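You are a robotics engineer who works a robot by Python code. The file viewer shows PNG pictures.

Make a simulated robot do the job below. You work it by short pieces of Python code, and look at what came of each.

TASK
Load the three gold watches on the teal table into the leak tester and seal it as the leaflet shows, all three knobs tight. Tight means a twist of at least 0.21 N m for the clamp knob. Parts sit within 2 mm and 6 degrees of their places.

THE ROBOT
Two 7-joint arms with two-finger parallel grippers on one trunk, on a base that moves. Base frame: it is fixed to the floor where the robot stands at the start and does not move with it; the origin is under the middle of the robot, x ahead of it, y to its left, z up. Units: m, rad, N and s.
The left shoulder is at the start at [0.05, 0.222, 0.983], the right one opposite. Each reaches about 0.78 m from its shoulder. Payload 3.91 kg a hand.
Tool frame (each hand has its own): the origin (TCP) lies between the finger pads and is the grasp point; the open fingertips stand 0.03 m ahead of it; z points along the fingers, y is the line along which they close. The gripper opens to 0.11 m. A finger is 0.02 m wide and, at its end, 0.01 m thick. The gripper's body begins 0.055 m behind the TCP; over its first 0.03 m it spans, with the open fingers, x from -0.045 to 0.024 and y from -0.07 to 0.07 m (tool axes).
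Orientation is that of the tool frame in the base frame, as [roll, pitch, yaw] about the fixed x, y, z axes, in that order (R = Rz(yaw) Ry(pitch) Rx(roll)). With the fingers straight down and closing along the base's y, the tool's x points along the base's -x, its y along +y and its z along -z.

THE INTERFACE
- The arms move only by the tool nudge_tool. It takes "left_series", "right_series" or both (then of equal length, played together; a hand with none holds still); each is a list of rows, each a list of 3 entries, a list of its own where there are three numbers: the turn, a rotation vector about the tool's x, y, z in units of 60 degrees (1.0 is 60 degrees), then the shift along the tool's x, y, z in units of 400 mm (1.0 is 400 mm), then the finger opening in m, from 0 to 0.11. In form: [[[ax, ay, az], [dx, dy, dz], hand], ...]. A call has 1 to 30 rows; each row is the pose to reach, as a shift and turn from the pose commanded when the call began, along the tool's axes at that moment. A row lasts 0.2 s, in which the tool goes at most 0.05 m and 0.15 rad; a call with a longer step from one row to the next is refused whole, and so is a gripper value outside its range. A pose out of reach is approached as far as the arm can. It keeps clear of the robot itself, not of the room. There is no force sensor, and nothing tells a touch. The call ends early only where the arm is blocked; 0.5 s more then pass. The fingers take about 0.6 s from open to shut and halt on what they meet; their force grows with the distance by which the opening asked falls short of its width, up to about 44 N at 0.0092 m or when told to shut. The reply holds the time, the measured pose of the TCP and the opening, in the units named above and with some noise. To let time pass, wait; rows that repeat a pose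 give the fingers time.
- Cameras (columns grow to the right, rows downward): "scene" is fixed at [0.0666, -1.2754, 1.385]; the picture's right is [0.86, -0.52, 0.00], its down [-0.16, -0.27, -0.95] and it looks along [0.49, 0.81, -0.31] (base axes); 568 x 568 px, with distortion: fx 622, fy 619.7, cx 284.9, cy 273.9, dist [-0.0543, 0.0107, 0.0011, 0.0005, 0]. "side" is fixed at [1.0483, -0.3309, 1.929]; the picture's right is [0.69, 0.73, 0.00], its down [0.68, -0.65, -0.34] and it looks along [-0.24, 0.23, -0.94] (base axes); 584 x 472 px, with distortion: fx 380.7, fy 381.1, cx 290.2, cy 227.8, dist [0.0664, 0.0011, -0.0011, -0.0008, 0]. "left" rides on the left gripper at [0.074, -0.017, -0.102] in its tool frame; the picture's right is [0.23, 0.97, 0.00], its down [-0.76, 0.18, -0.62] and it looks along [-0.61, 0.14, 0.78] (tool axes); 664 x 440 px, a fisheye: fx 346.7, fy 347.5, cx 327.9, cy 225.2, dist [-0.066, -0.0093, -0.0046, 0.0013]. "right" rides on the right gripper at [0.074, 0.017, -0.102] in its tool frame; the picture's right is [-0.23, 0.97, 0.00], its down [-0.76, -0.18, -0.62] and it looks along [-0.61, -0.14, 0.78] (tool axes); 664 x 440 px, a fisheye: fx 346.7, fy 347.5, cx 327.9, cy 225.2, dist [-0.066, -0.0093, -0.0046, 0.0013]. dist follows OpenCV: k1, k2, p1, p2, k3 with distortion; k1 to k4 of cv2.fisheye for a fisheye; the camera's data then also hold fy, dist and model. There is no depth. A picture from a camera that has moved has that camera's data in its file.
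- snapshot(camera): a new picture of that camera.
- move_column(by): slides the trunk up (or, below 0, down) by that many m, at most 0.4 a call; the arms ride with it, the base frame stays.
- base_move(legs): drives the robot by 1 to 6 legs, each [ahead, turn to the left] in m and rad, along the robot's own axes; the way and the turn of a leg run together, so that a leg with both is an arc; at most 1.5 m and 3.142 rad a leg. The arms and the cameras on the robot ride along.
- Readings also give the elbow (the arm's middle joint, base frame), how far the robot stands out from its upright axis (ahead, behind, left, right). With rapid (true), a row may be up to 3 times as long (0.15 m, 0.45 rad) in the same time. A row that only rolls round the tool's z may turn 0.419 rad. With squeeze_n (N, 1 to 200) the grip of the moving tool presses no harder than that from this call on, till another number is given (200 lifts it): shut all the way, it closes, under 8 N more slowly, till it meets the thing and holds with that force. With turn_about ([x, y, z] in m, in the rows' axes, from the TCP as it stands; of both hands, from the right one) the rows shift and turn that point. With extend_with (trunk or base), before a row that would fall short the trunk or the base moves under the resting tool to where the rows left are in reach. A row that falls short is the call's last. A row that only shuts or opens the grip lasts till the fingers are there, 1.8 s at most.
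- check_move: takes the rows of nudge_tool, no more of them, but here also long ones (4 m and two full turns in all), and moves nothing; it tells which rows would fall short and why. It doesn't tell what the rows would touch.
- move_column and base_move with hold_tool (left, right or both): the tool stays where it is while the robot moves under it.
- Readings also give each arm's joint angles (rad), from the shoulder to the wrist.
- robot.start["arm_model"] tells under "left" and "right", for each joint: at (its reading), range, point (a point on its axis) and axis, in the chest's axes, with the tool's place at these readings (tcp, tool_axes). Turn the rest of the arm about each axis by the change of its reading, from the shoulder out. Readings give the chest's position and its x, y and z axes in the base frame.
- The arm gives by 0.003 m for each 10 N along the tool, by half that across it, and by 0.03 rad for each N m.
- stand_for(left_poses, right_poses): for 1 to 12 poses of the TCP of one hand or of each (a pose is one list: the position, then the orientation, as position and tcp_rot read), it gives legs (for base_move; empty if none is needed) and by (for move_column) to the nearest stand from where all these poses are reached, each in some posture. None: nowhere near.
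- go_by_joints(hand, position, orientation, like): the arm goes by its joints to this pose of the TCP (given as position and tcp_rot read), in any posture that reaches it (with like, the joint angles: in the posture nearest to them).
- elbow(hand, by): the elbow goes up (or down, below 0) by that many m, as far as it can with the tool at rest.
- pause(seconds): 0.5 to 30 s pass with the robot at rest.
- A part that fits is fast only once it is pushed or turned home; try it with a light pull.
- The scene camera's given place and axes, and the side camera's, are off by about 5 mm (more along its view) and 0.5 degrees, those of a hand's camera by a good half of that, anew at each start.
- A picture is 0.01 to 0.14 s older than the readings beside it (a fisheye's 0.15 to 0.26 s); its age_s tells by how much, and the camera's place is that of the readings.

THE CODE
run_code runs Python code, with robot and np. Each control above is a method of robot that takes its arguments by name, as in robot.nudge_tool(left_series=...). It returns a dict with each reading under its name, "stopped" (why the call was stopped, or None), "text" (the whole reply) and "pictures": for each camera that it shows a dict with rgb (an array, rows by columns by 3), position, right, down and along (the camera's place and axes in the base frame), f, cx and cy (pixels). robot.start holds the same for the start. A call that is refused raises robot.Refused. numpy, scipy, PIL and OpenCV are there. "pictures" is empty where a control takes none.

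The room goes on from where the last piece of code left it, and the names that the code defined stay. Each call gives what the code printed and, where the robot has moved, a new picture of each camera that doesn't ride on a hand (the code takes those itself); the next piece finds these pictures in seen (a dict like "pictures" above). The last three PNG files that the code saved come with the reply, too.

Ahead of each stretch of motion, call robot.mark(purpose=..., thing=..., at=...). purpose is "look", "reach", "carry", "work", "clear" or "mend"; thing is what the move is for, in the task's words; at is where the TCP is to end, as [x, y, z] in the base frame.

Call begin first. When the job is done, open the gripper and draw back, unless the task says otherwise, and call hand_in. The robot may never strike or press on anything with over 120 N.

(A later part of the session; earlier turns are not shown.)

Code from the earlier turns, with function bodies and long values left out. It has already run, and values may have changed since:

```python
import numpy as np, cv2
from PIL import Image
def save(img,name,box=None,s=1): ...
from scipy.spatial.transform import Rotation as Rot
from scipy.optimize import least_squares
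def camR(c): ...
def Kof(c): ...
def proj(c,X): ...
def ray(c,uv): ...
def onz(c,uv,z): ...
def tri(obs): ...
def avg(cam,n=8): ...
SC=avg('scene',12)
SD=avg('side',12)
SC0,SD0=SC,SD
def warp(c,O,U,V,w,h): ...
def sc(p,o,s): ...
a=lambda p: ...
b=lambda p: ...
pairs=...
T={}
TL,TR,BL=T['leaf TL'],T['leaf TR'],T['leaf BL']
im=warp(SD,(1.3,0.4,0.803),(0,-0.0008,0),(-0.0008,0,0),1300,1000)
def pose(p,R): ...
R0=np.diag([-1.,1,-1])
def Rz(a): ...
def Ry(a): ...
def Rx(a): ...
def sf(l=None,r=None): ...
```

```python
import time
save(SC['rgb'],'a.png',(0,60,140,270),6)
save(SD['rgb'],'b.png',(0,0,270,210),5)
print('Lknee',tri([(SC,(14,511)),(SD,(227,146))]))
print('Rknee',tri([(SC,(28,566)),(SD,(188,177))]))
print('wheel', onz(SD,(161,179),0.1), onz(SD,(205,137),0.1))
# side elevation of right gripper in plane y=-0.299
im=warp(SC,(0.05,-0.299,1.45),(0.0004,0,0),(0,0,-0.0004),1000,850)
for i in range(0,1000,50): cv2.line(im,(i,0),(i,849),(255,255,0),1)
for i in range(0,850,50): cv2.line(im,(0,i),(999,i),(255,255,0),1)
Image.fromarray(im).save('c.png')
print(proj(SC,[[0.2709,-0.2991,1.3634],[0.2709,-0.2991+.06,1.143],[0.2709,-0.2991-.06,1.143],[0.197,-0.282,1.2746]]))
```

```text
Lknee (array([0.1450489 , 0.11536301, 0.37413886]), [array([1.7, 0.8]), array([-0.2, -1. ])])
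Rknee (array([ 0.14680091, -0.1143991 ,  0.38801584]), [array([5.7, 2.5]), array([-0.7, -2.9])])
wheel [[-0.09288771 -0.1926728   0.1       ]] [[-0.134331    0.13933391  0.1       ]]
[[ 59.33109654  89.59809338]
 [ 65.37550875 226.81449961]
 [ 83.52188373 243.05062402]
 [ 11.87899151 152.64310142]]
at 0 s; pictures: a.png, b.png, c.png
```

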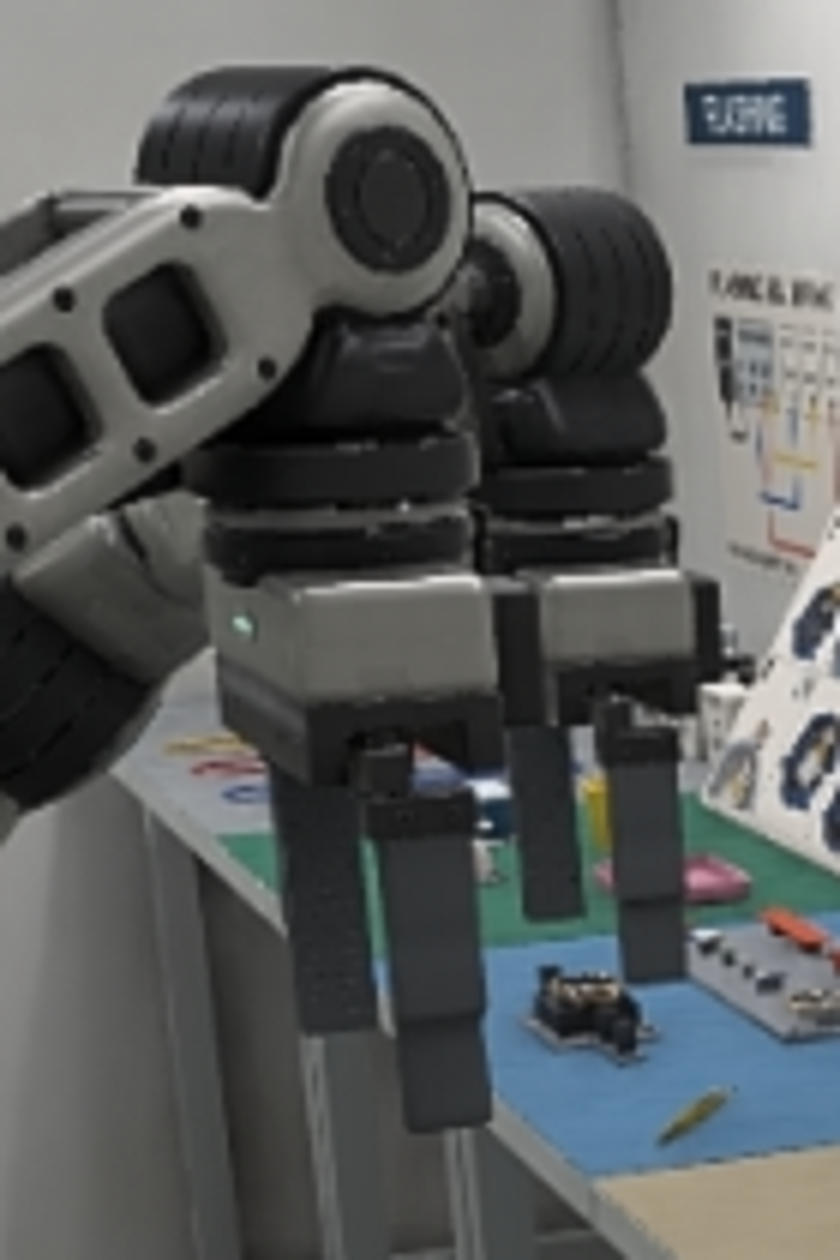

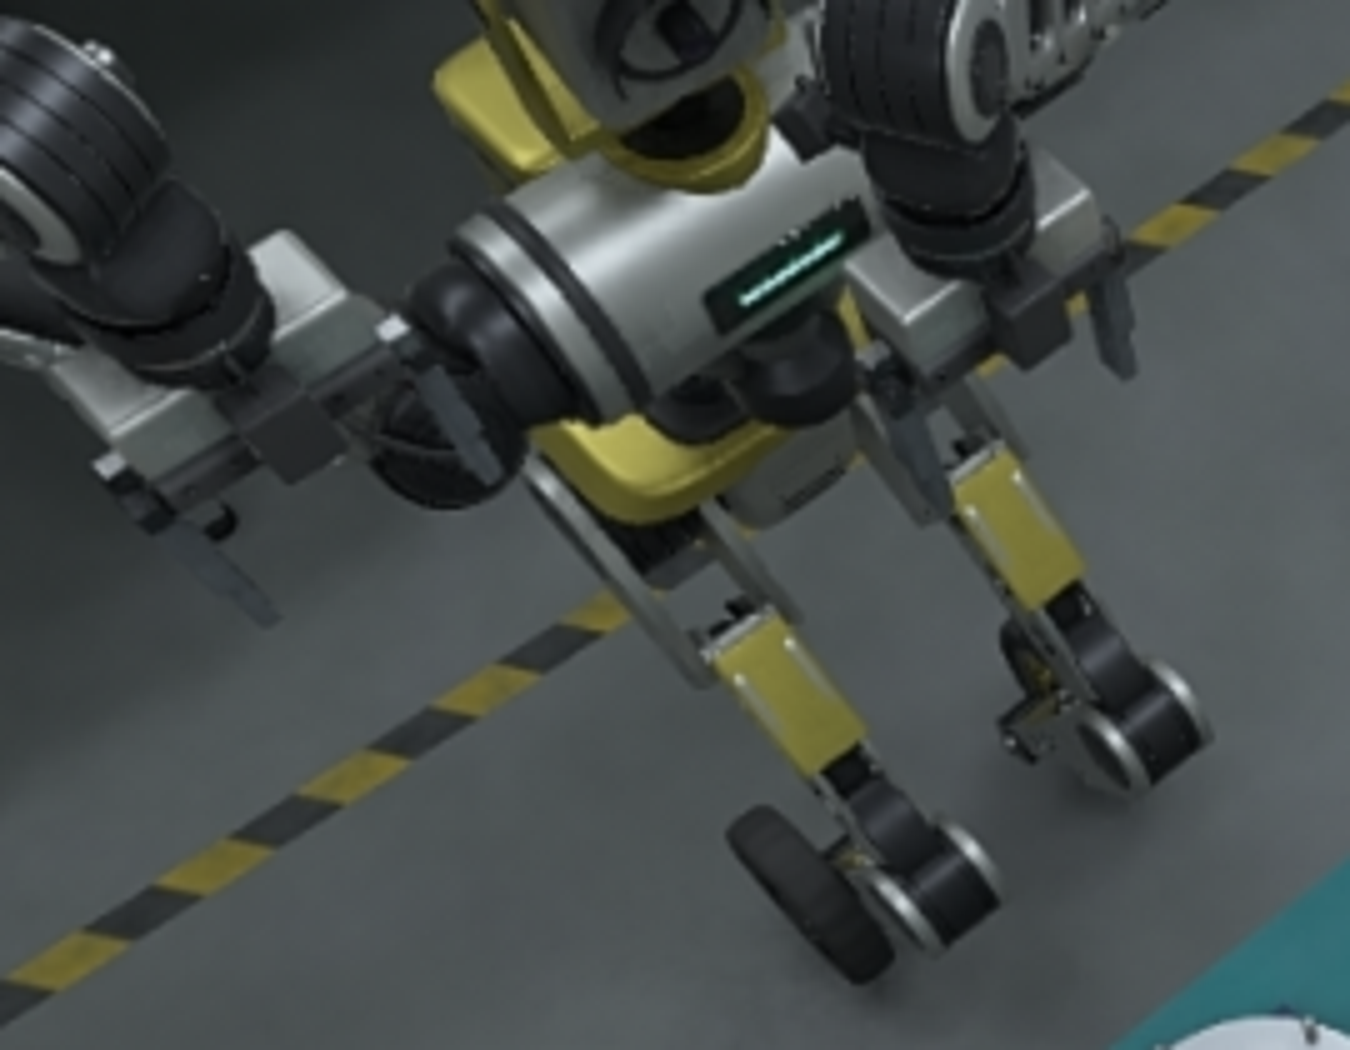

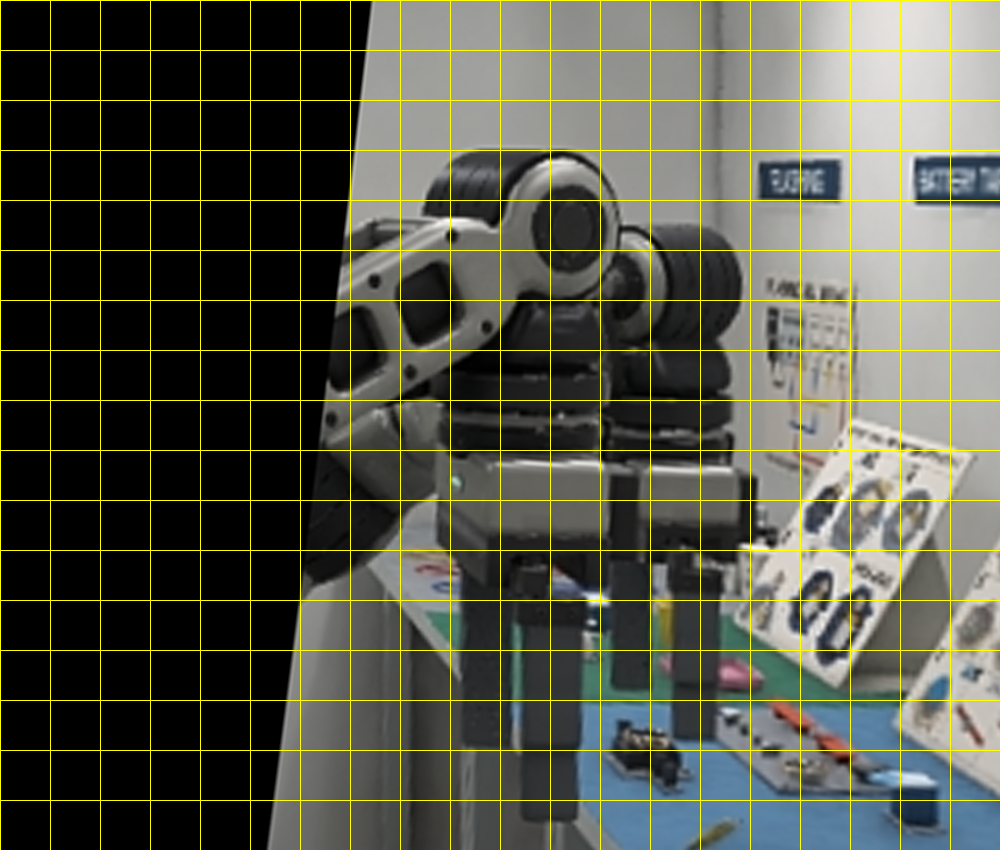

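```python
def tcp(o,h): return np.array(o[h+'_position'],float), Rot.from_euler('xyz',o[h+'_tcp_rot']).as_matrix()
ST=robot.start
def finger_edges(p,R,w):
    E=[]
    for s in (-1,1):
        c=[(-.01,s*w/2,.03),(.01,s*w/2,.03),(.01,s*(w/2+.01),.03),(-.01,s*(w/2+.01),.03)]
        for i in range(4):
            E.append((c[i],c[(i+1)%4])); E.append((c[i],(c[i][0],c[i][1],0.01)))
    return [(p+R@np.array(a_),p+R@np.array(b_)) for a_,b_ in E]
def view(c,box,s,segs=(),pts=(),grid=0,gamma=1,col=(255,0,0)):
    x0,y0,x1,y1=box
    im=np.array(Image.fromarray(c['rgb']).crop(box).resize((int((x1-x0)*s),int((y1-y0)*s)),Image.BICUBIC))
    if gamma!=1: im=(255*(im/255.)**gamma).astype(np.uint8)
    f=lambda uv:tuple(int(round(v*16)) for v in ((uv-np.array([x0,y0])+.5)*s-.5))
    for A,B in segs:
        q=proj(c,np.linspace(A,B,4))
        for i in range(3): cv2.line(im,f(q[i]),f(q[i+1]),col,1,cv2.LINE_AA,4)
    for X in pts:
        q=proj(c,X)[0]
        if np.all(np.abs(q)<5000): cv2.circle(im,f(q),24,(0,255,0),-1,cv2.LINE_AA,4)
    if grid:
        for x in range((x0//grid+1)*grid,x1,grid):
            u=int((x-x0+.5)*s); cv2.line(im,(u,0),(u,8),(255,255,0),1); cv2.putText(im,str(x),(u-12,22),0,.4,(255,255,0),1)
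        for y in range((y0//grid+1)*grid,y1,grid):
            u=int((y-y0+.5)*s); cv2.line(im,(0,u),(8,u),(255,255,0),1); cv2.putText(im,str(y),(10,u+4),0,.4,(255,255,0),1)
    return im
def out(im,n='a.png'): Image.fromarray(im).save(n)
segs=finger_edges(*tcp(ST,'left'),.11)+finger_edges(*tcp(ST,'right'),.11)
out(np.vstack([view(SD,(30,60,240,140),6,segs,gamma=.7),view(SC,(0,190,210,260),6,segs,gamma=.7)]),'a.png')
L0=avg('left',8); Rr0=avg('right',8)
out(np.vstack([view(L0,(120,100,520,260),3.5,segs[:16],gamma=.6),view(Rr0,(120,100,520,260),3.5,segs[16:],gamma=.6)]),'b.png')
ps=[robot.snapshot(camera='left')['pictures']['left'] for i in range(5)]
for p in ps: print(p['position'],p['along'])
```

```text
[ 0.3294 -0.0353  1.2422] [ 0.6064  0.1424 -0.7823]
[ 0.3294 -0.0353  1.2422] [ 0.6064  0.1424 -0.7823]
[ 0.3294 -0.0353  1.2422] [ 0.6064  0.1424 -0.7823]
[ 0.3294 -0.0353  1.2422] [ 0.6064  0.1424 -0.7823]
[ 0.3294 -0.0353  1.2422] [ 0.6064  0.1424 -0.7823]
at 0 s; pictures: a.png, b.png
```

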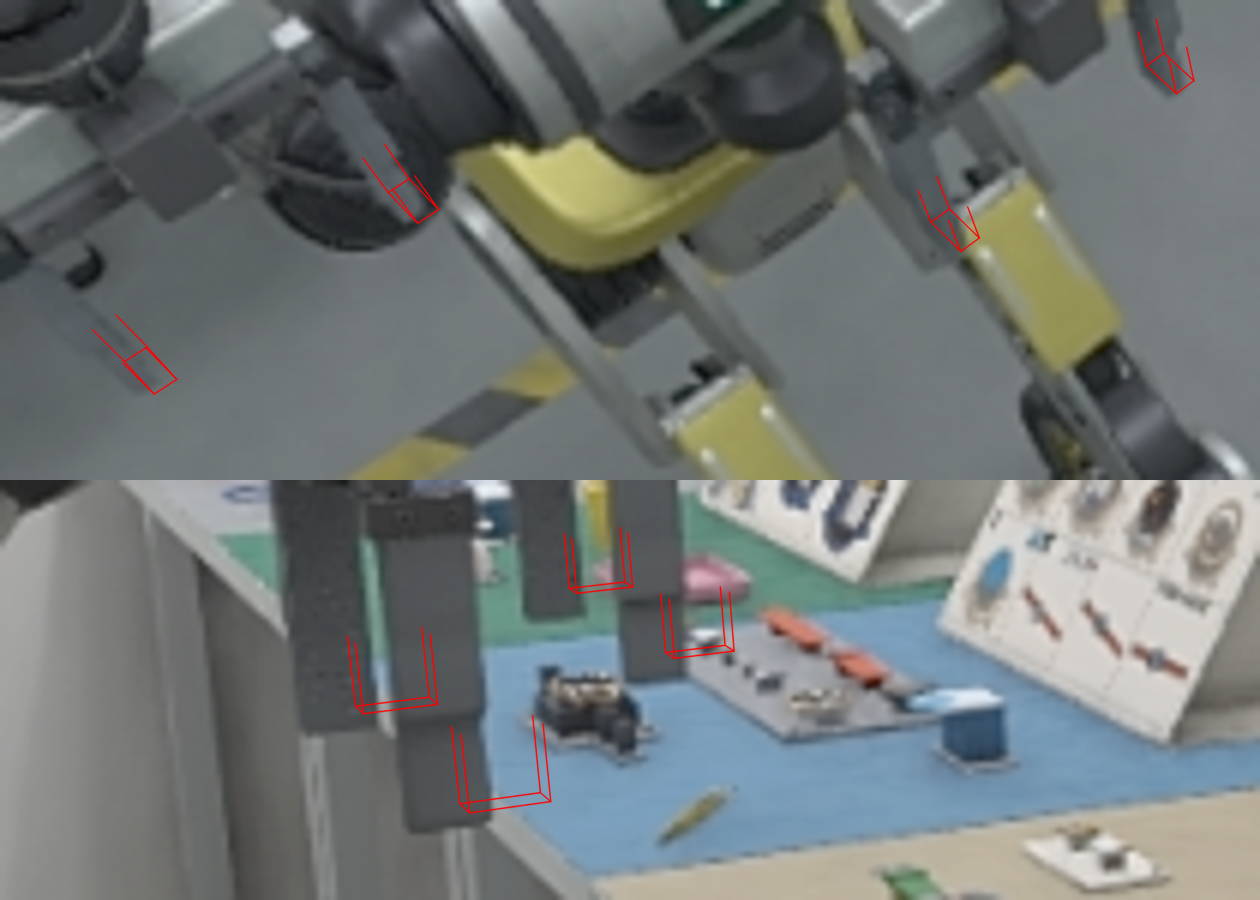

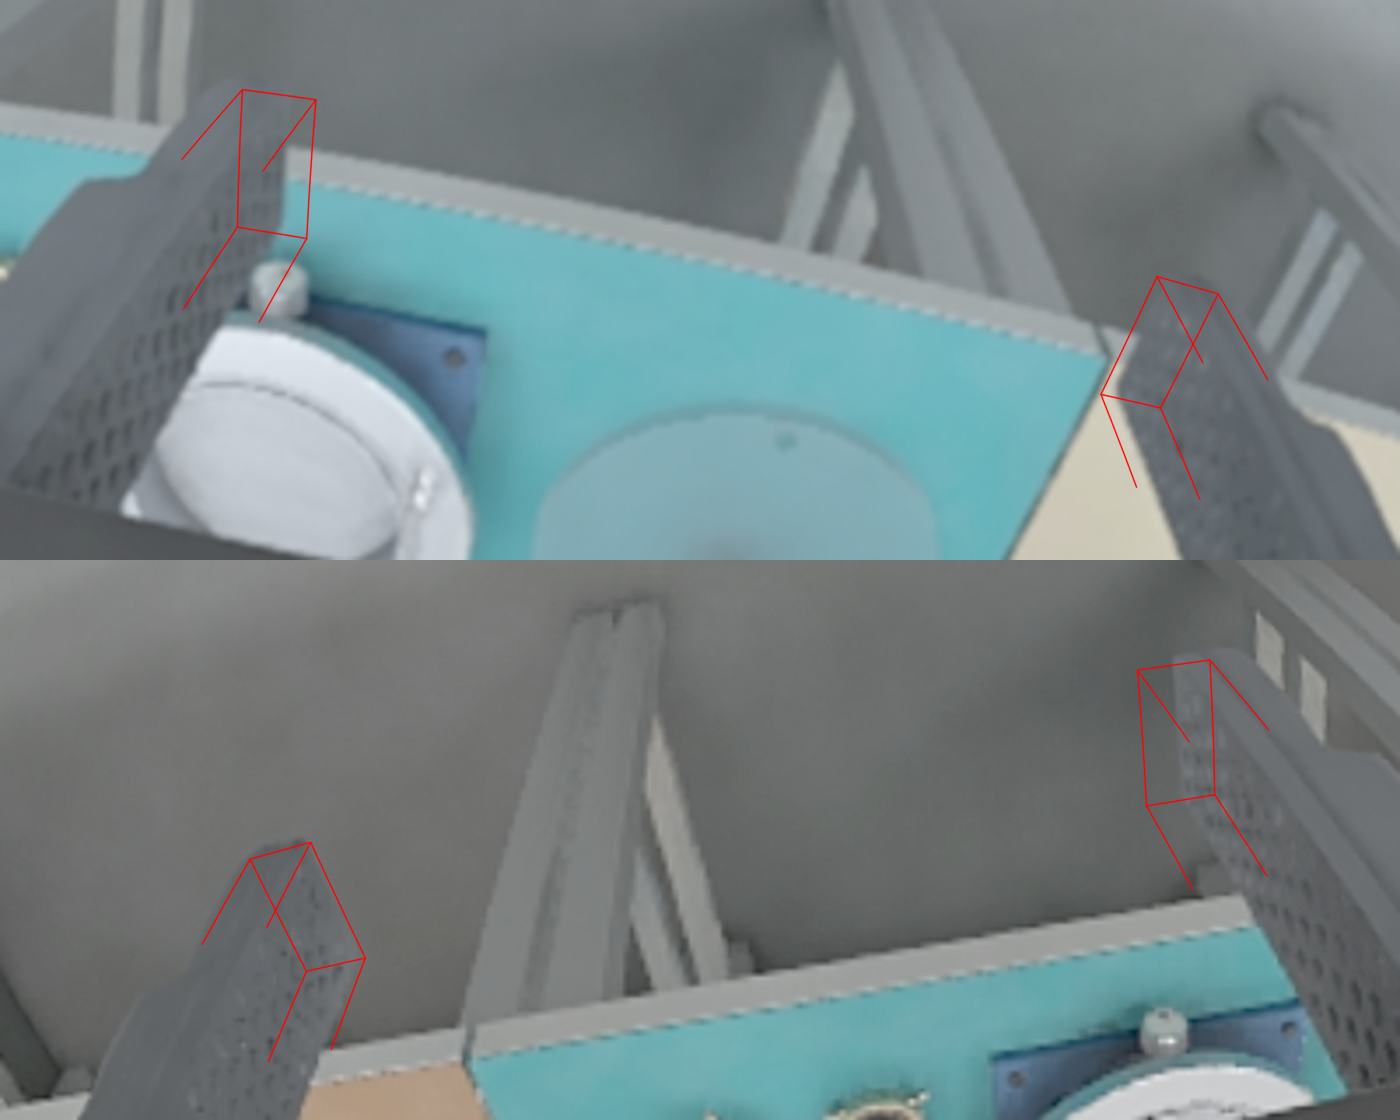

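```python
out(np.vstack([view(L0,(20,100,480,290),3,grid=20),view(Rr0,(200,150,660,320),3,grid=20)]),'a.png')
out(view(SC,(140,270,360,440),6,grid=10,gamma=.8),'b.png')
out(view(SD,(125,135,355,315),6,grid=10,gamma=.8),'c.png')
```

```text
at 0 s; pictures: a.png, b.png, c.png
```

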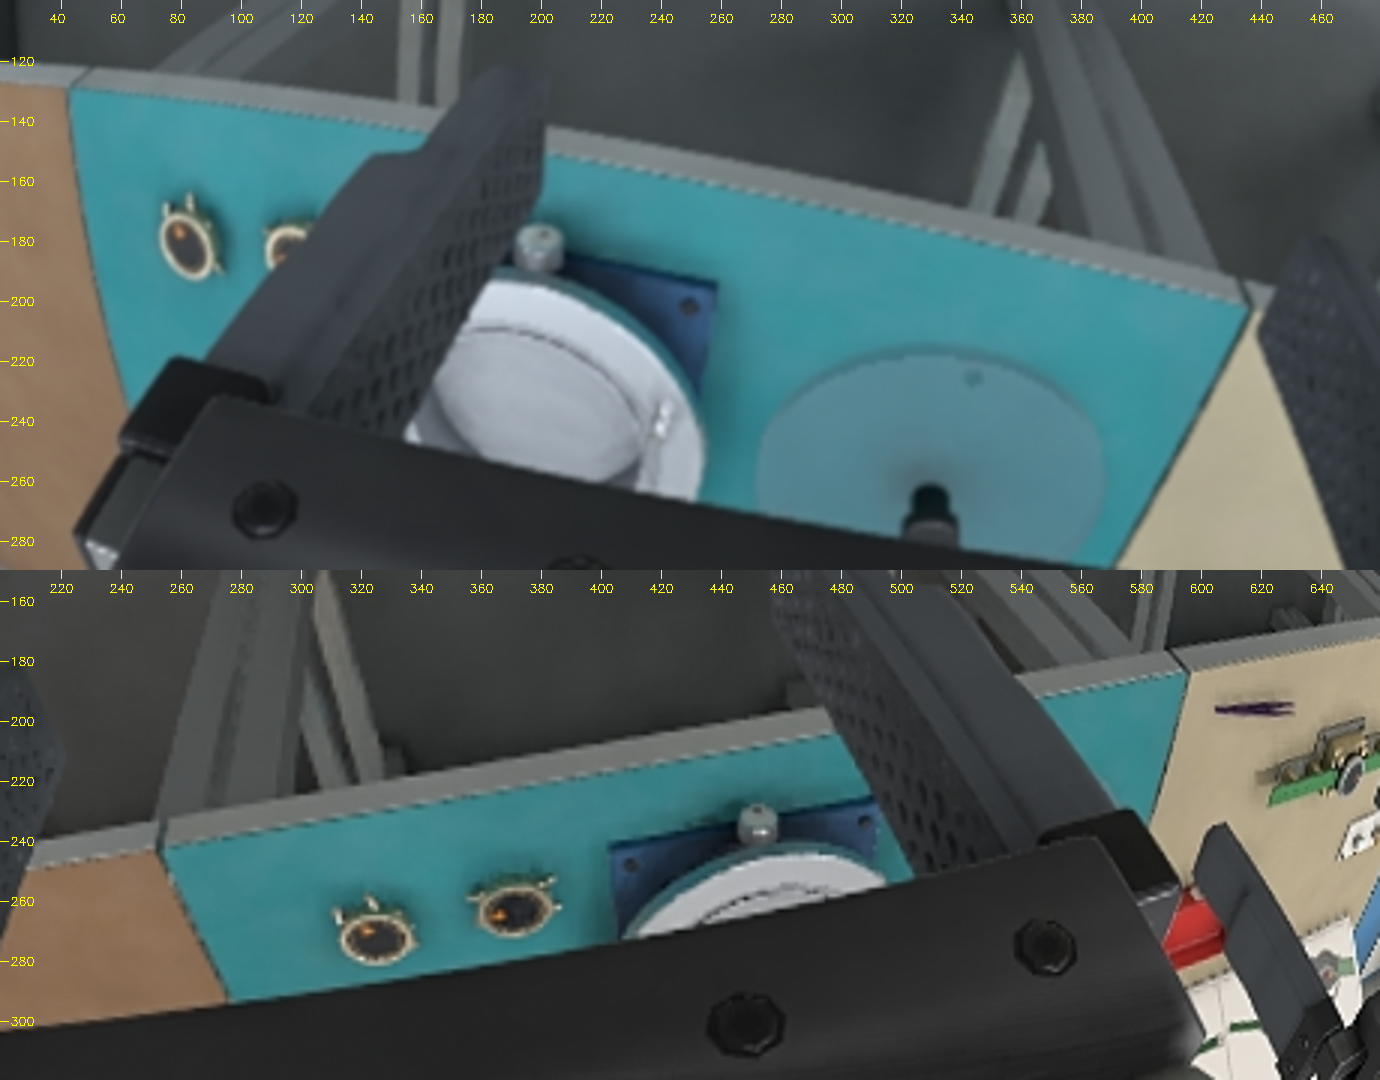

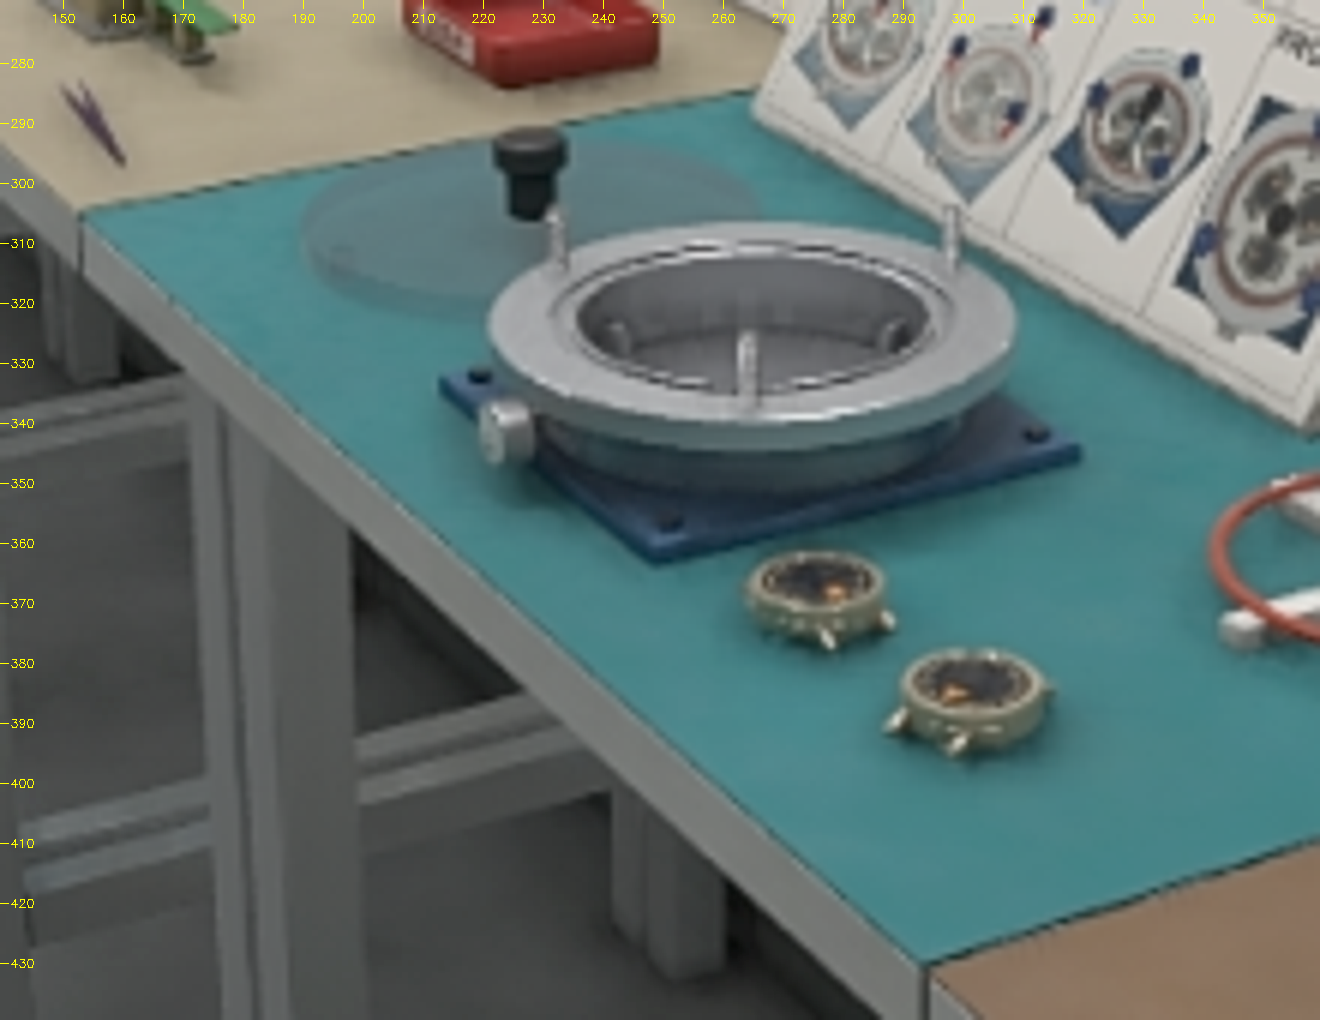

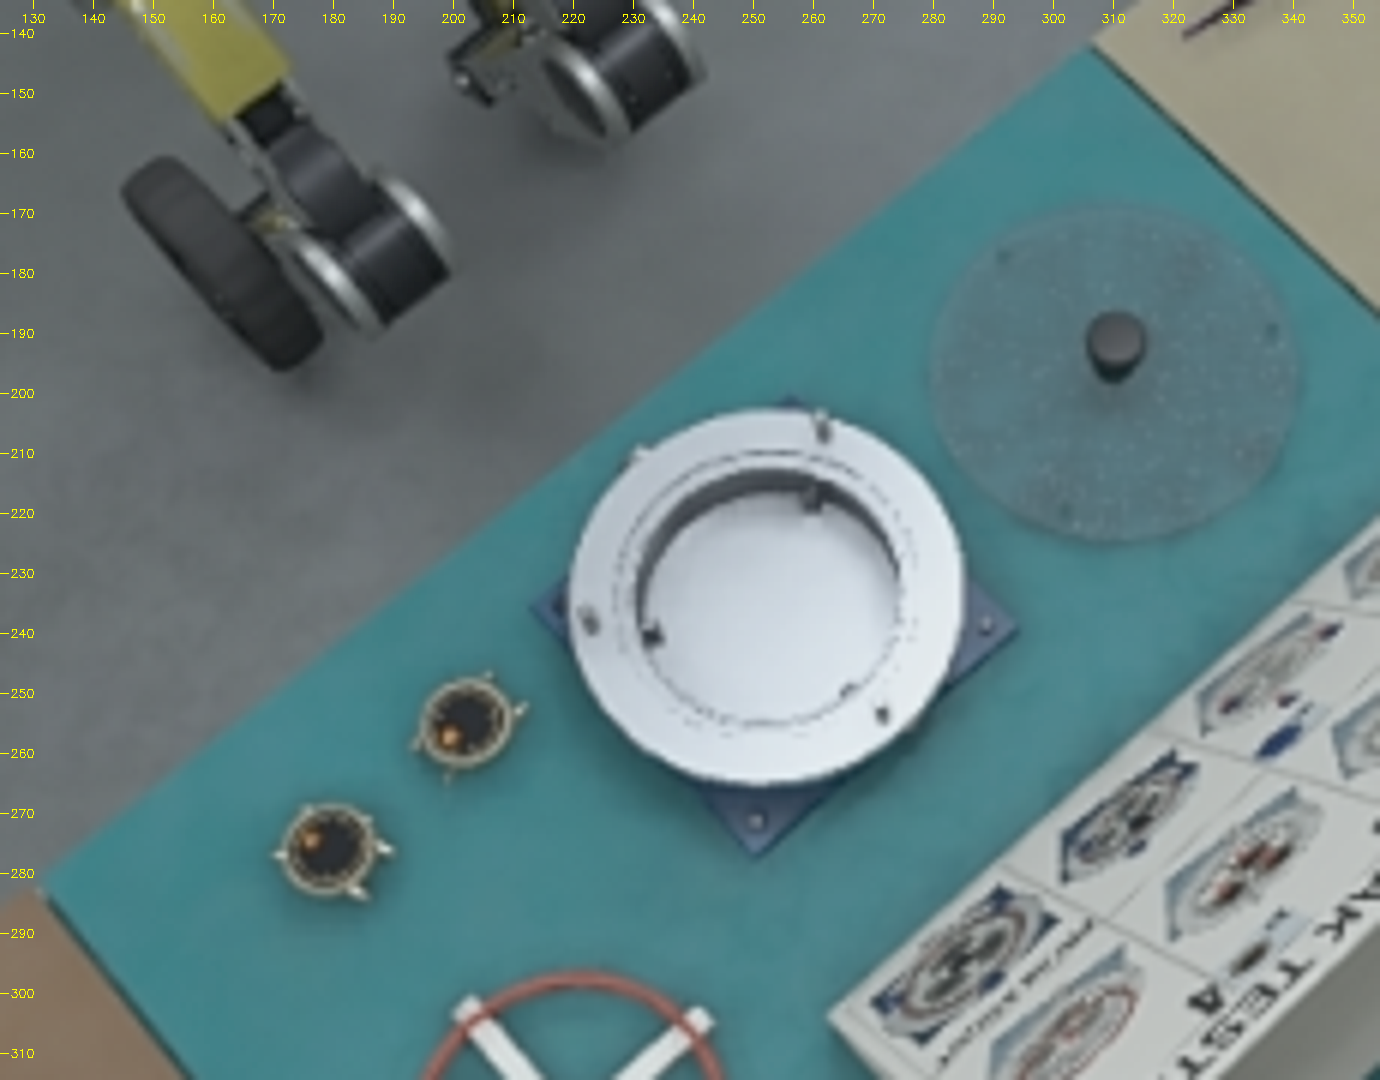

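```python
CORR={k:np.zeros(6) for k in ['scene','side','left','right']}
def fix(c,name=None,x=None):
    name=name or c['name']
    x=CORR[name] if x is None else x
    raw=c.get('raw',c)
    M=camR(raw); d=dict(raw); d['raw']=raw; d['name']=name
    M2=Rot.from_rotvec(x[:3]).as_matrix().T@M
    d['right'],d['down'],d['along']=M2; d['position']=raw['position']+M.T@x[3:]
    return d
SC0['name']='scene'; SD0['name']='side'; L0['name']='left'; Rr0['name']='right'
OBS=[]; KNOWN=[]
def ob(n,c,uv,s=0.5): OBS.append((n,c.get('raw',c),np.array(uv,float),s))
zl=lambda p:sc(p,(20,100),3); zr=lambda p:sc((p[0],p[1]-570),(200,150),3); zs=lambda p:sc(p,(140,270),6); zd=lambda p:sc(p,(125,135),6)
D={'tFR':((68,90),(163,850),(927,964),(38,890)),'tFL':((1252,306),(1190,672),(82,213),(1090,43)),
'w2':((189,244),(376,938),(972,682),(330,848)),'w1':(None,(515,910),(817,578),(466,723)),
'w2d':((179,232),(368,931),(956,692),(311,840)),'w1d':(None,(499,916),(836,592),(450,737)),
'bFL':((689,306),(864,821),(480,375),None),'bFR':(None,(631,864),(668,519),(560,607)),'bBR':(None,None,(1036,431),(756,820)),
'pFL':((717,288),None,(440,379),None),'pFR':(None,(611,848),(655,546),(529,607)),'pBR':(None,None,(1081,446),(756,860)),
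'lh1':((974,377),None,(343,257),(1004,256)),'lidk':(None,None,(530,140),(1116,338)),
'sL':(None,None,(556,207),(821,417)),'sR':(None,None,(747,334),(587,617)),'sF':(None,None,(952,206),(882,706))}
for n,v in D.items():
    for p,c,z in zip(v,(L0,Rr0,SC0,SD0),(zl,zr,zs,zd)):
        if p: ob(n,c,z(p),0.6)
for k in ['tray post','cross','w3','k1','leaf BR','leaf TR','leaf TL','leaf BL']:
    ob(k,SC0,a(pairs[k][0]),.7); ob(k,SD0,b(pairs[k][1]),.7)
ob('tBR',SC0,(529,354),1); ob('tBR',SD0,(266.5,458.5),1)
ob('signTL',SC0,(385.7,65.3),1); ob('signTL',SD0,(556,250.5),1)
zz=lambda p:sc((p[0],p[1]-480),(0,190),6)
pr=np.array([0.2709,-0.2991,0.1906+.9828-.03]); pl=np.array([0.4031,-0.0184,0.1566+.9828-.03])
for X,p in [(pr+[0,-.066,0],(449,827)),(pr+[0,.056,0],(340,732)),(pl+[0,-.066,0],(657,681)),(pl+[0,.056,0],(553,617))]: KNOWN.append((X,SC0,zz(p),1.))
zz2=lambda p:sc(p,(30,60),6)
for X,p in [(pr+[0.01,-.061,0],(152,388)),(pr+[0.01,.061,0],(417,220)),(pl+[0.01,-.061,0],(940,262)),(pl+[0.01,.061,0],(1178,92))]: KNOWN.append((X,SD0,zz2(p),1.5))
PT={}
def extra(Q):
    z=[Q[k][2] for k in ('tFR','tFL','tBR')]
    return [(z[0]-z[1])/.0005,(z[0]-z[2])/.0005,(Q['w1'][2]-Q['w3'][2])/.001,(Q['w1'][2]-Q['w2'][2])/.0005,(Q['leaf TL'][2]-Q['leaf TR'][2])/.001]
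def BA(verbose=True):
    names=[n for n in dict.fromkeys(o[0] for o in OBS) if sum(o[0]==n for o in OBS)>1]
    cams=list(CORR); 
    x0=np.r_[np.concatenate([CORR[k] for k in cams]),np.concatenate([tri([(fix(o[1]),o[2]) for o in OBS if o[0]==n])[0] for n in names])]
    groups={}
    for o in OBS:
        if o[0] in names: groups.setdefault(id(o[1]),(o[1],[]))[1].append(o)
    def res(x,rep=False):
        C={k:x[6*i:6*i+6] for i,k in enumerate(cams)}; Q=dict(zip(names,x[24:].reshape(-1,3))); r=[]
        for c,os_ in groups.values():
            cc=fix(c,x=C[c['name']]); e=proj(cc,[Q[o[0]] for o in os_])-np.array([o[2] for o in os_])
            r+=list((e/np.array([o[3] for o in os_])[:,None]).ravel())
            if rep:
                for o,ee in zip(os_,e):
                    if np.abs(ee).max()>2*o[3]: print('  big',o[0],c['name'],ee.round(1))
        for X,c,uv,s in KNOWN: r+=list((proj(fix(c,x=C[c['name']]),X)[0]-uv)/s)
        for k in cams:
            f=1 if k in('scene','side') else .55
            r+=list(C[k][:3]/(f*np.radians(.45)))+list(C[k][3:]/(f*np.array([.004,.004,.008])))
        return np.array(r+extra(Q))
    s=least_squares(res,x0,loss='soft_l1',f_scale=2,x_scale=0.001)
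    res(s.x,verbose)
    for i,k in enumerate(cams): CORR[k]=s.x[6*i:6*i+6]
    PT.update(zip(names,s.x[24:].reshape(-1,3)))
    if verbose:
        print('cost',s.cost,len(s.fun))
        for k in cams: print(k,np.degrees(CORR[k][:3]).round(2),(CORR[k][3:]*1000).round(1))
BA()
for k,v in PT.items(): print(k,v.round(4))
SC=fix(SC0); SD=fix(SD0)
zt=PT['tFR'][2]
for k,q in {'k2':(1040,562),'k3':(1136,466),'k1':(742,890)}.items(): print(k,onz(SD,b(q),PT['k1'][2]).round(4))
for k,q in {'table BL':(445,271),'foot1':b((675,828)),'foot2':b((1083,428)),'bat BL':b((1068,237)),'foot3':b((1257,412)),'fin1':b((752,728)),'fin2':b((998,492))}.items(): print(k,onz(SD,q,zt+.003).round(4))
print('bat TR',tri([(SC,a((541,55))),(SD,sc((1168,503),(0,0),2.4))]))
```

```text
cost 20.622089733425323 181
scene [0.55 0.58 0.03] [3.1 2.6 3.1]
side [0.05 0.22 0.14] [ 0.9  0.2 -1.4]
left [-0.05  0.07 -0.11] [0.2 0.5 4.2]
right [-0.14 -0.18  0.05] [-0.4  1.   3.7]
tFR [ 0.5665 -0.5072  0.8159]
tFL [0.5777 0.1966 0.8158]
w2 [ 0.6537 -0.395   0.8306]
w1 [ 0.6498 -0.3076  0.8307]
w2d [ 0.645  -0.3991  0.8319]
w1d [ 0.6508 -0.3182  0.8315]
bFL [ 0.6361 -0.0816  0.8267]
bFR [ 0.6332 -0.2342  0.8273]
bBR [ 0.7854 -0.2365  0.8274]
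pFL [ 0.6251 -0.0693  0.823 ]
pFR [ 0.6214 -0.245   0.8238]
pBR [ 0.7982 -0.2485  0.8228]
lh1 [0.646  0.0657 0.8265]
lidk [0.7311 0.0632 0.861 ]
sL [ 0.6693 -0.0829  0.8889]
sR [ 0.6678 -0.2325  0.8891]
sF [ 0.7984 -0.161   0.8889]
tray post [ 1.0009 -0.4262  0.8493]
cross [ 0.8353 -0.3984  0.8256]
w3 [ 1.1166 -0.1705  0.8303]
k1 [ 1.1293 -0.2735  0.833 ]
leaf BR [ 0.8804 -0.2742  0.8205]
leaf TR [ 1.0308 -0.2764  1.0835]
leaf TL [1.0378 0.1454 1.0837]
leaf BL [0.8869 0.1451 0.8196]
tBR [ 1.1655 -0.5186  0.8159]
signTL [1.1913 0.0355 1.4185]
k2 [[1.1225 0.0384 0.833 ]]
k3 [[1.1241 0.1429 0.833 ]]
k1 [[ 1.1291 -0.2733  0.833 ]]
table BL [[1.1772 0.1828 0.8189]]
foot1 [[ 1.0709 -0.278   0.8189]]
foot2 [[1.0794 0.1431 0.8189]]
bat BL [[0.9705 0.2532 0.8189]]
foot3 [[1.1598 0.2462 0.8189]]
fin1 [[ 1.0613 -0.1924  0.8189]]
fin2 [[1.0683 0.0602 0.8189]]
bat TR (array([1.11910617, 0.24808681, 1.08234987]), [array([-0.2, -0.1]), array([0. , 0.3])])
at 0 s; pictures: none, as the robot has not moved
```

```python
from scipy.optimize import minimize
AM=robot.start['arm_model']
for h in AM:
    AM[h]={k:np.array(v) for k,v in AM[h].items()}
    AM[h]['axis']=AM[h]['axis']/np.linalg.norm(AM[h]['axis'],axis=1)[:,None]
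def rod(u,t):
    K=np.array([[0,-u[2],u[1]],[u[2],0,-u[0]],[-u[1],u[0],0]]); return np.eye(3)+np.sin(t)*K+(1-np.cos(t))*K@K
def fk(h,q,base):
    m=AM[h]; c,s=np.cos(base[2]),np.sin(base[2]); R=np.array([[c,-s,0],[s,c,0],[0,0,1.]]); t=np.array([base[0],base[1],base[3]],float)
    P=[];A=[]
    for i in range(7):
        P.append(R@m['point'][i]+t); A.append(R@m['axis'][i])
        Ri=rod(m['axis'][i],q[i]-m['at'][i]); t=t+R@(m['point'][i]-Ri@m['point'][i]); R=R@Ri
    return R@m['tcp']+t,R@m['tool_axes'].T,np.array(P),np.array(A)
def frame(z,y):
    z=z/np.linalg.norm(z); y=y-z*(y@z); y/=np.linalg.norm(y); return np.stack([np.cross(y,z),y,z],1)
def handboxes(h,p,R,w):
    sy=-1 if h=='left' else 1
    B=[('j7',p+R@[0,0,-.13],R,(.0,.0,.03),.037,1),('body',p+R@[0,0,-.079],R,(.024,.07,.024),0,0),('bump',p+R@[-.034,0,-.08],R,(.011,.02,.022),0,0),
       ('cam',p+R@[.055,sy*.012,-.105],R,(.02,.006,.002),.014,0)]
    for s in(-1,1): B+=[('fing',p+R@[0,s*(w/2+.008),-.025],R,(.011,.008,.03),0,0),('tip',p+R@[0,s*(w/2+.005),.017],R,(.01,.005,.013),0,0)]
    return B
def boxes(h,q,base,w=.05):
    p,R,P,A=fk(h,q,base); B=[]
    sh,el,wr=P[1],P[3],P[5]
    B.append(('upper',(sh+el)/2,frame(el-sh,A[3]),(0,0,np.linalg.norm(el-sh)/2),.052,0))
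    F=frame(wr-P[4],A[5])
    B.append(('fore1',wr-F[:,2]*.235,F,(0,0,.045),.046,0))
    B.append(('fore2',wr-F[:,2]*.095,F,(.023,.032,.095),.01,0))
    B.append(('wrist',wr,frame(A[5],F[:,2]),(0,0,.043),.033,1))
    return B+handboxes(h,p,R,w)
def grid3(o,u,v,d=.008,tri_=False):
    nu=int(np.linalg.norm(u)/d)+2; nv=int(np.linalg.norm(v)/d)+2
    s,t=[g.ravel() for g in np.meshgrid(np.linspace(0,1,nu),np.linspace(0,1,nv))]
    if tri_: m=s+t<=1.001; s,t=s[m],t[m]
    return np.array(o)+s[:,None]*u+t[:,None]*v
def leaflet(br,tr,ey,L,fins):
    ex=np.array([ey[1],-ey[0],0]); br=np.array(br); tr=np.array(tr)
    Q=[grid3(br,tr-br,ey*L),grid3(br+ex*.004,tr-br,ey*L),grid3(br,ex*.193,ey*L,.015)]
    for f in fins: Q.append(grid3(br+ey*f,ex*.185,(tr-br)*.8,.008,True))
    return np.vstack(Q)
EY=np.array([.016,1,0]); EY/=np.linalg.norm(EY)
OB=np.vstack([leaflet((.880,-.276,.82),(1.031,-.278,1.084),EY,.423,(.085,.338)),leaflet((.969,.252,.82),(1.12,.25,1.084),EY,.33,(.07,.26))])
ZT=.816
def wallx(y): return 1.190+.016*y
def clear(B,detail=False,OB_=None):
    O=OB if OB_ is None else OB_
    r=[]
    for n,c,F,hs,rad,cyl in B:
        hs=np.array(hs); L=(O-c)@F
        if cyl:
            d0=np.hypot(L[:,0],L[:,1])-rad; d1=np.abs(L[:,2])-hs[2]
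            d=(np.hypot(np.maximum(d0,0),np.maximum(d1,0))+np.minimum(np.maximum(d0,d1),0)).min()
            ext=lambda u:abs(u@F[:,2])*hs[2]+rad*np.sqrt(max(0,1-(u@F[:,2])**2))
        else:
            e=np.abs(L)-hs; d=(np.linalg.norm(np.maximum(e,0),axis=1)+np.minimum(e.max(1),0)).min()-rad
            ext=lambda u:np.abs(u@F)@hs+rad
        dw=wallx(c[1])-c[0]-ext(np.array([1,0,0.])); dt=c[2]-ZT-ext(np.array([0,0,1.]))
        if n in('tip','fing'): dt+=.05
        if c[0]<.5: dt=max(dt,.1)
        r.append((d,dw,dt))
    r=np.array(r)
    if detail:
        i,j=np.unravel_index(r.argmin(),r.shape); return round(r.min(),4),B[i][0],('leaf','wall','table')[j]
    return r.ravel()
def ik(h,p,R,base,q0,wq=1e-3):
    lo,hi=AM[h]['range'].T
    def f(q):
        pp,RR,_,_=fk(h,q,base); return np.r_[pp-p,.2*Rot.from_matrix(RR@R.T).as_rotvec(),wq*(q-q0)]
    s=least_squares(f,np.clip(q0,lo+.011,hi-.011),bounds=(lo+.01,hi-.01)); return s.x,np.linalg.norm(s.fun[:6])
for h in AM: print(fk(h,np.array(ST[h+'_joint angles']),(0,0,0,.9828))[0],ST[h+'_position'])
def search(h,G,xmax=.385,yr=(-.24,-.06),tiltmax=50,n=10,seed=0,w=.045,wt=.0002,hr=(-2.2,2.2)):
    rng=np.random.default_rng(seed); lo,hi=AM[h]['range'].T; best=[]
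    G=np.array(G); O=OB[np.linalg.norm(OB-G-[-.1,0,.15],axis=1)<.36]
    for it in range(n):
        base=np.array([xmax,rng.uniform(*yr),np.clip((1 if h=='right' else -1)*rng.uniform(.3,1.5),*hr),rng.uniform(1.05,1.22)])
        R=Rz(rng.uniform(-70,70))@Ry(-rng.uniform(.3,1)*tiltmax)@Rz(rng.choice([0,180]))@R0
        q,e=ik(h,G-R[:,2]*.024,R,base,rng.uniform(lo,hi)*.5+(lo+hi)*.25)
        x0=np.r_[q,base,0.]
        def eq(x):
            p,R,_,_=fk(h,x[:7],x[7:11]); return np.r_[(p+R[:,2]*.024-G)*10,R[2,1]]
        def tl(x): return np.degrees(np.arccos(np.clip(-fk(h,x[:7],x[7:11])[1][2,2],-1,1)))
        def ine(x): return np.r_[(clear(boxes(h,x[:7],x[7:11],w),OB_=O)-x[11])*10,(fk(h,x[:7],x[7:11])[1][2,2]*-1-np.cos(np.radians(tiltmax)))]
        bd=list(zip(lo+.08,hi-.08))+[(.2,xmax),yr,hr,(.9,1.225),(-.1,.04)]; bd[3]=(.35,2.4)
        s=minimize(lambda x:-10*(x[11]-wt*tl(x)),x0,method='SLSQP',bounds=bd,constraints=[dict(type='eq',fun=eq),dict(type='ineq',fun=ine)],options=dict(maxiter=60))
        if np.abs(eq(s.x)).max()<.01:
            x=s.x; best.append((clear(boxes(h,x[:7],x[7:11],w),True),tl(x),x))
    best.sort(key=lambda t:-(t[0][0]-wt*t[1]))
    for c,t,x in best[:3]:
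        p,R,P,A=fk(h,x[:7],x[7:11]); print(h,c,'tilt %.0f'%t,'base',x[7:11].round(3),'z',R[:,2].round(2),'x',R[:,0].round(2),'wr',P[5].round(3),'el',P[3].round(3),'q',x[:7].round(2))
    return best
t0=time.time()
b1=search('right',(1.1225,.038,.826),n=4); print(time.time()-t0)
```

```text
[ 0.40262125 -0.01848426  1.13981109] [0.4019, -0.0174, 1.1401]
[ 0.27091211 -0.2992784   1.17323928] [0.2711, -0.2992, 1.1726]
right (np.float64(-0.0232), 'wrist', 'leaf') tilt 33 base [ 0.371 -0.111  0.833  1.132] z [ 0.54  0.05 -0.84] x [0.83 0.08 0.55] wr [1.006 0.026 1.005] el [0.752 0.012 1.142] q [ 1.64 -0.13  2.21  1.11 -1.82 -0.48  2.92]
right (np.float64(-0.03), 'fore2', 'leaf') tilt 0 base [ 0.363 -0.1    1.401  1.223] z [-0. -0. -1.] x [-0.59 -0.81  0.  ] wr [1.122 0.038 1.04 ] el [0.858 0.024 1.155] q [1.25 0.92 2.4  0.51 1.15 1.13 2.19]
right (np.float64(-0.0235), 'wrist', 'leaf') tilt 35 base [ 0.33  -0.23   1.41   1.224] z [ 0.56  0.13 -0.82] x [0.8  0.19 0.57] wr [1.004 0.01  1.002] el [ 0.757 -0.006  1.15 ] q [ 1.32  0.53  2.24  0.88 -1.43 -0.44  2.64]
63.68846011161804
at 0 s; pictures: none, as the robot has not moved
```

```python
def gs(h,G,sy=(-.30,0.0),sx=.60,w=.045,tilts=(-5,0,10,20,30,40,50,60,70),flips=(0,180)):
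    G=np.array(G); O=OB[np.linalg.norm(OB-G-[-.1,0,.15],axis=1)<.42]
    az,el=np.meshgrid(np.radians(np.arange(-90,91,5)),np.radians(np.arange(-10,75,2.5))); az=az.ravel(); el=el.ravel()
    Dd=np.stack([-np.cos(el)*np.cos(az),np.cos(el)*np.sin(az),np.sin(el)],1)
    res=[]
    for tilt in tilts:
        bb=None
        for a_ in range(-90,91,10):
            for fl in flips:
                R=Rz(a_)@Ry(-tilt)@Rz(fl)@R0; p=G-R[:,2]*.024
                ch=clear(handboxes(h,p,R,w),OB_=O).min()
                if ch<0 or (bb and ch<bb[0]): continue
                wr=p-R[:,2]*.19; E=wr+.289*Dd
                dy=np.maximum(0,np.maximum(E[:,1]-sy[1],sy[0]-E[:,1])); dz=np.maximum(0,E[:,2]-1.225)
                ok=(E[:,0]-sx)**2+dy**2+dz**2<.296**2
                if not ok.any(): continue
                Oo=O-wr; Oo=Oo[np.linalg.norm(Oo,axis=1)<.33]; Dk=Dd[ok]
                t=np.clip(Oo@Dk.T,0,.289); d=np.sqrt(np.maximum((Oo**2).sum(1)[:,None]-2*t*(Oo@Dk.T)+t*t,0)).min(0)
                for i in np.argsort(-d)[:3]:
                    z=-Dk[i]; y=np.cross(z,R[:,2]); F=frame(z,y)
                    B=[('fore1',wr-z*.235,F,(0,0,.045),.046,0),('fore2',wr-z*.095,F,(.023,.032,.095),.01,0),('wrist',wr,frame(y,z),(0,0,.043),.033,1)]
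                    c=min(ch,clear(B,OB_=O).min())
                    if bb is None or c>bb[0]: bb=(c,ch,a_,fl,wr,E[ok][i])
        if bb: print(h,'tilt',tilt,'clear %.3f hand %.3f az %d flip %d'%bb[:4],'wr',bb[4].round(3),'el',bb[5].round(3))
t0=time.time()
GS={'k1':(1.129,-.2735,.826),'w3':(1.1166,-.1705,.823),'k2':(1.1225,.038,.826),'k3':(1.124,.143,.826)}
for n,G in GS.items():
    print(n); gs('right',G,sy=(-.42,0.05))
print(time.time()-t0)
```

```text
k1
right tilt -5 clear -0.010 hand 0.001 az 0 flip 0 wr [ 1.148 -0.274  1.039] el [ 0.887 -0.395  1.014]
right tilt 0 clear 0.005 hand 0.007 az -20 flip 0 wr [ 1.129 -0.274  1.04 ] el [ 0.894 -0.438  1.002]
right tilt 10 clear 0.013 hand 0.013 az 30 flip 0 wr [ 1.097 -0.292  1.037] el [ 0.879 -0.475  0.987]
right tilt 20 clear 0.015 hand 0.015 az 40 flip 0 wr [ 1.073 -0.321  1.027] el [ 0.872 -0.522  0.977]
right tilt 30 clear 0.024 hand 0.024 az 40 flip 0 wr [ 1.047 -0.342  1.011] el [ 0.846 -0.544  0.961]
right tilt 40 clear 0.021 hand 0.021 az 40 flip 180 wr [ 1.024 -0.362  0.99 ] el [ 0.841 -0.58   0.94 ]
right tilt 50 clear 0.020 hand 0.020 az 30 flip 180 wr [ 0.987 -0.355  0.964] el [ 0.874 -0.49   1.193]
right tilt 60 clear 0.012 hand 0.012 az 20 flip 180 wr [ 0.955 -0.337  0.933] el [ 0.76  -0.532  1.02 ]
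w3
right tilt -5 clear -0.020 hand 0.001 az -90 flip 0 wr [ 1.117 -0.189  1.036] el [ 0.895 -0.189  1.222]
right tilt 0 clear -0.018 hand 0.001 az -90 flip 0 wr [ 1.117 -0.17   1.037] el [ 0.895 -0.17   1.223]
right tilt 10 clear -0.024 hand 0.001 az -90 flip 0 wr [ 1.117 -0.133  1.034] el [ 0.895 -0.074  1.21 ]
right tilt 20 clear 0.000 hand 0.000 az 90 flip 0 wr [ 1.117 -0.244  1.024] el [ 0.895 -0.429  1.011]
right tilt 30 clear 0.002 hand 0.002 az 80 flip 0 wr [ 1.098 -0.276  1.008] el [ 0.88  -0.459  0.958]
right tilt 40 clear 0.002 hand 0.002 az 80 flip 0 wr [ 1.093 -0.306  0.987] el [ 0.875 -0.489  0.937]
right tilt 50 clear 0.008 hand 0.008 az 80 flip 180 wr [ 1.088 -0.332  0.961] el [ 0.87  -0.515  0.91 ]
right tilt 60 clear 0.006 hand 0.006 az 80 flip 180 wr [ 1.084 -0.353  0.93 ] el [ 0.866 -0.536  0.88 ]
k2
right tilt -5 clear -0.018 hand 0.003 az -30 flip 0 wr [1.139 0.029 1.039] el [0.896 0.007 1.194]
right tilt 0 clear -0.018 hand 0.005 az -40 flip 0 wr [1.122 0.038 1.04 ] el [0.893 0.038 1.216]
right tilt 10 clear -0.024 hand 0.002 az 60 flip 0 wr [1.104 0.006 1.037] el [ 0.894 -0.031  1.232]
right tilt 20 clear -0.030 hand 0.018 az -40 flip 0 wr [1.066 0.085 1.027] el [0.811 0.204 1.09 ]
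right tilt 30 clear -0.018 hand 0.003 az -80 flip 0 wr [1.104 0.143 1.011] el [0.829 0.217 0.961]
right tilt 40 clear 0.005 hand 0.005 az -80 flip 0 wr [1.099 0.173 0.99 ] el [0.82  0.248 0.977]
right tilt 50 clear 0.003 hand 0.008 az -80 flip 0 wr [1.094 0.199 0.964] el [0.809 0.199 0.913]
right tilt 60 clear -0.000 hand 0.007 az -70 flip 180 wr [1.059 0.212 0.933] el [0.812 0.146 1.066]
k3
right tilt -5 clear -0.022 hand 0.012 az 0 flip 0 wr [1.143 0.143 1.039] el [0.859 0.193 1.014]
right tilt 0 clear -0.024 hand 0.005 az -40 flip 0 wr [1.124 0.143 1.04 ] el [0.844 0.192 0.99 ]
right tilt 10 clear 0.005 hand 0.009 az -50 flip 0 wr [1.1   0.171 1.037] el [0.821 0.246 1.024]
right tilt 20 clear 0.016 hand 0.017 az -40 flip 180 wr [1.068 0.19  1.027] el [0.793 0.264 0.977]
right tilt 30 clear 0.014 hand 0.014 az -40 flip 180 wr [1.042 0.212 1.011] el [0.859 0.18  1.233]
right tilt 40 clear 0.016 hand 0.016 az -30 flip 180 wr [1.005 0.212 0.99 ] el [0.819 0.212 1.211]
right tilt 50 clear 0.011 hand 0.011 az -30 flip 180 wr [0.982 0.225 0.964] el [0.764 0.187 1.149]
right tilt 60 clear 0.011 hand 0.011 az -20 flip 180 wr [0.95  0.206 0.933] el [0.688 0.206 1.055]
43.529449224472046
at 0 s; pictures: none, as the robot has not moved
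```

```python
def show(o):
    print(o['text'])
robot.mark(purpose='reach',thing='watch tray',at=[0.72,-0.42,1.17])
o=robot.move_column(by=0.22,hold_tool='both'); show(o)
ang=np.arctan2(-0.20,0.375)
o=robot.base_move(legs=[[0,float(ang)],[float(np.hypot(.375,.2)),0],[0,float(np.radians(15)-ang)]]); show(o)
LAST=o
L1=avg('left',6); R1=avg('right',6); L1['name']='left'; R1['name']='right'
out(np.vstack([view(L1,(0,0,664,330),2),view(R1,(0,0,664,330),2)]),'a.png')
print(L1['position'],R1['position'])
```

```text
t: 3.7
left_position: [0.4035, -0.0191, 1.1382]
left_tcp_rot: [3.141, 0.0, -3.141]
left_gripper_width: 0.1098
left_joint angles: [2.096, 0.171, -1.794, 1.553, -1.047, 1.471, -1.845]
left_elbow: [0.307, 0.2539, 1.3502]
right_position: [0.2706, -0.2995, 1.173]
right_tcp_rot: [-3.141, 0.002, 3.141]
right_gripper_width: 0.1102
right_joint angles: [0.192, 2.152, 0.216, 2.269, -0.867, 1.501, -2.461]
right_elbow: [0.0362, -0.4694, 1.3697]
trunk travel left (down, up): [-0.445, 0.037]
robot x, y, heading: [-0.0004, -0.0006, -0.0]
stands out: [0.448, 0.293, 0.313, 0.543]
chest position: [-0.0004, 0.0006, 1.2036]
chest axes: [[1.0, 0.0, 0.0], [0.0, 1.0, 0.0], [0.0, 0.0, 1.0]]
t: 9.8
left_position: [0.7722, -0.1136, 1.1396]
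left_tcp_rot: [-3.141, 0.0, -2.879]
left_gripper_width: 0.1098
left_joint angles: [2.098, 0.171, -1.792, 1.552, -1.047, 1.473, -1.845]
left_elbow: [0.6076, 0.1234, 1.3492]
right_position: [0.7171, -0.4196, 1.1741]
right_tcp_rot: [3.141, 0.0, -2.881]
right_gripper_width: 0.1102
right_joint angles: [0.19, 2.154, 0.22, 2.267, -0.866, 1.503, -2.461]
right_elbow: [0.5373, -0.6406, 1.3706]
trunk travel left (down, up): [-0.444, 0.038]
robot x, y, heading: [0.3803, -0.2021, 0.259]
stands out: [0.448, 0.293, 0.313, 0.544]
chest position: [0.3773, -0.199, 1.2028]
chest axes: [[0.9661, 0.2582, 0.0001], [-0.2582, 0.9661, 0.0003], [0.0, -0.0003, 1.0]]
[ 0.7052 -0.1499  1.2433] [ 0.6416 -0.4205  1.2767]
at 10 s; pictures: scene, side, a.png
```

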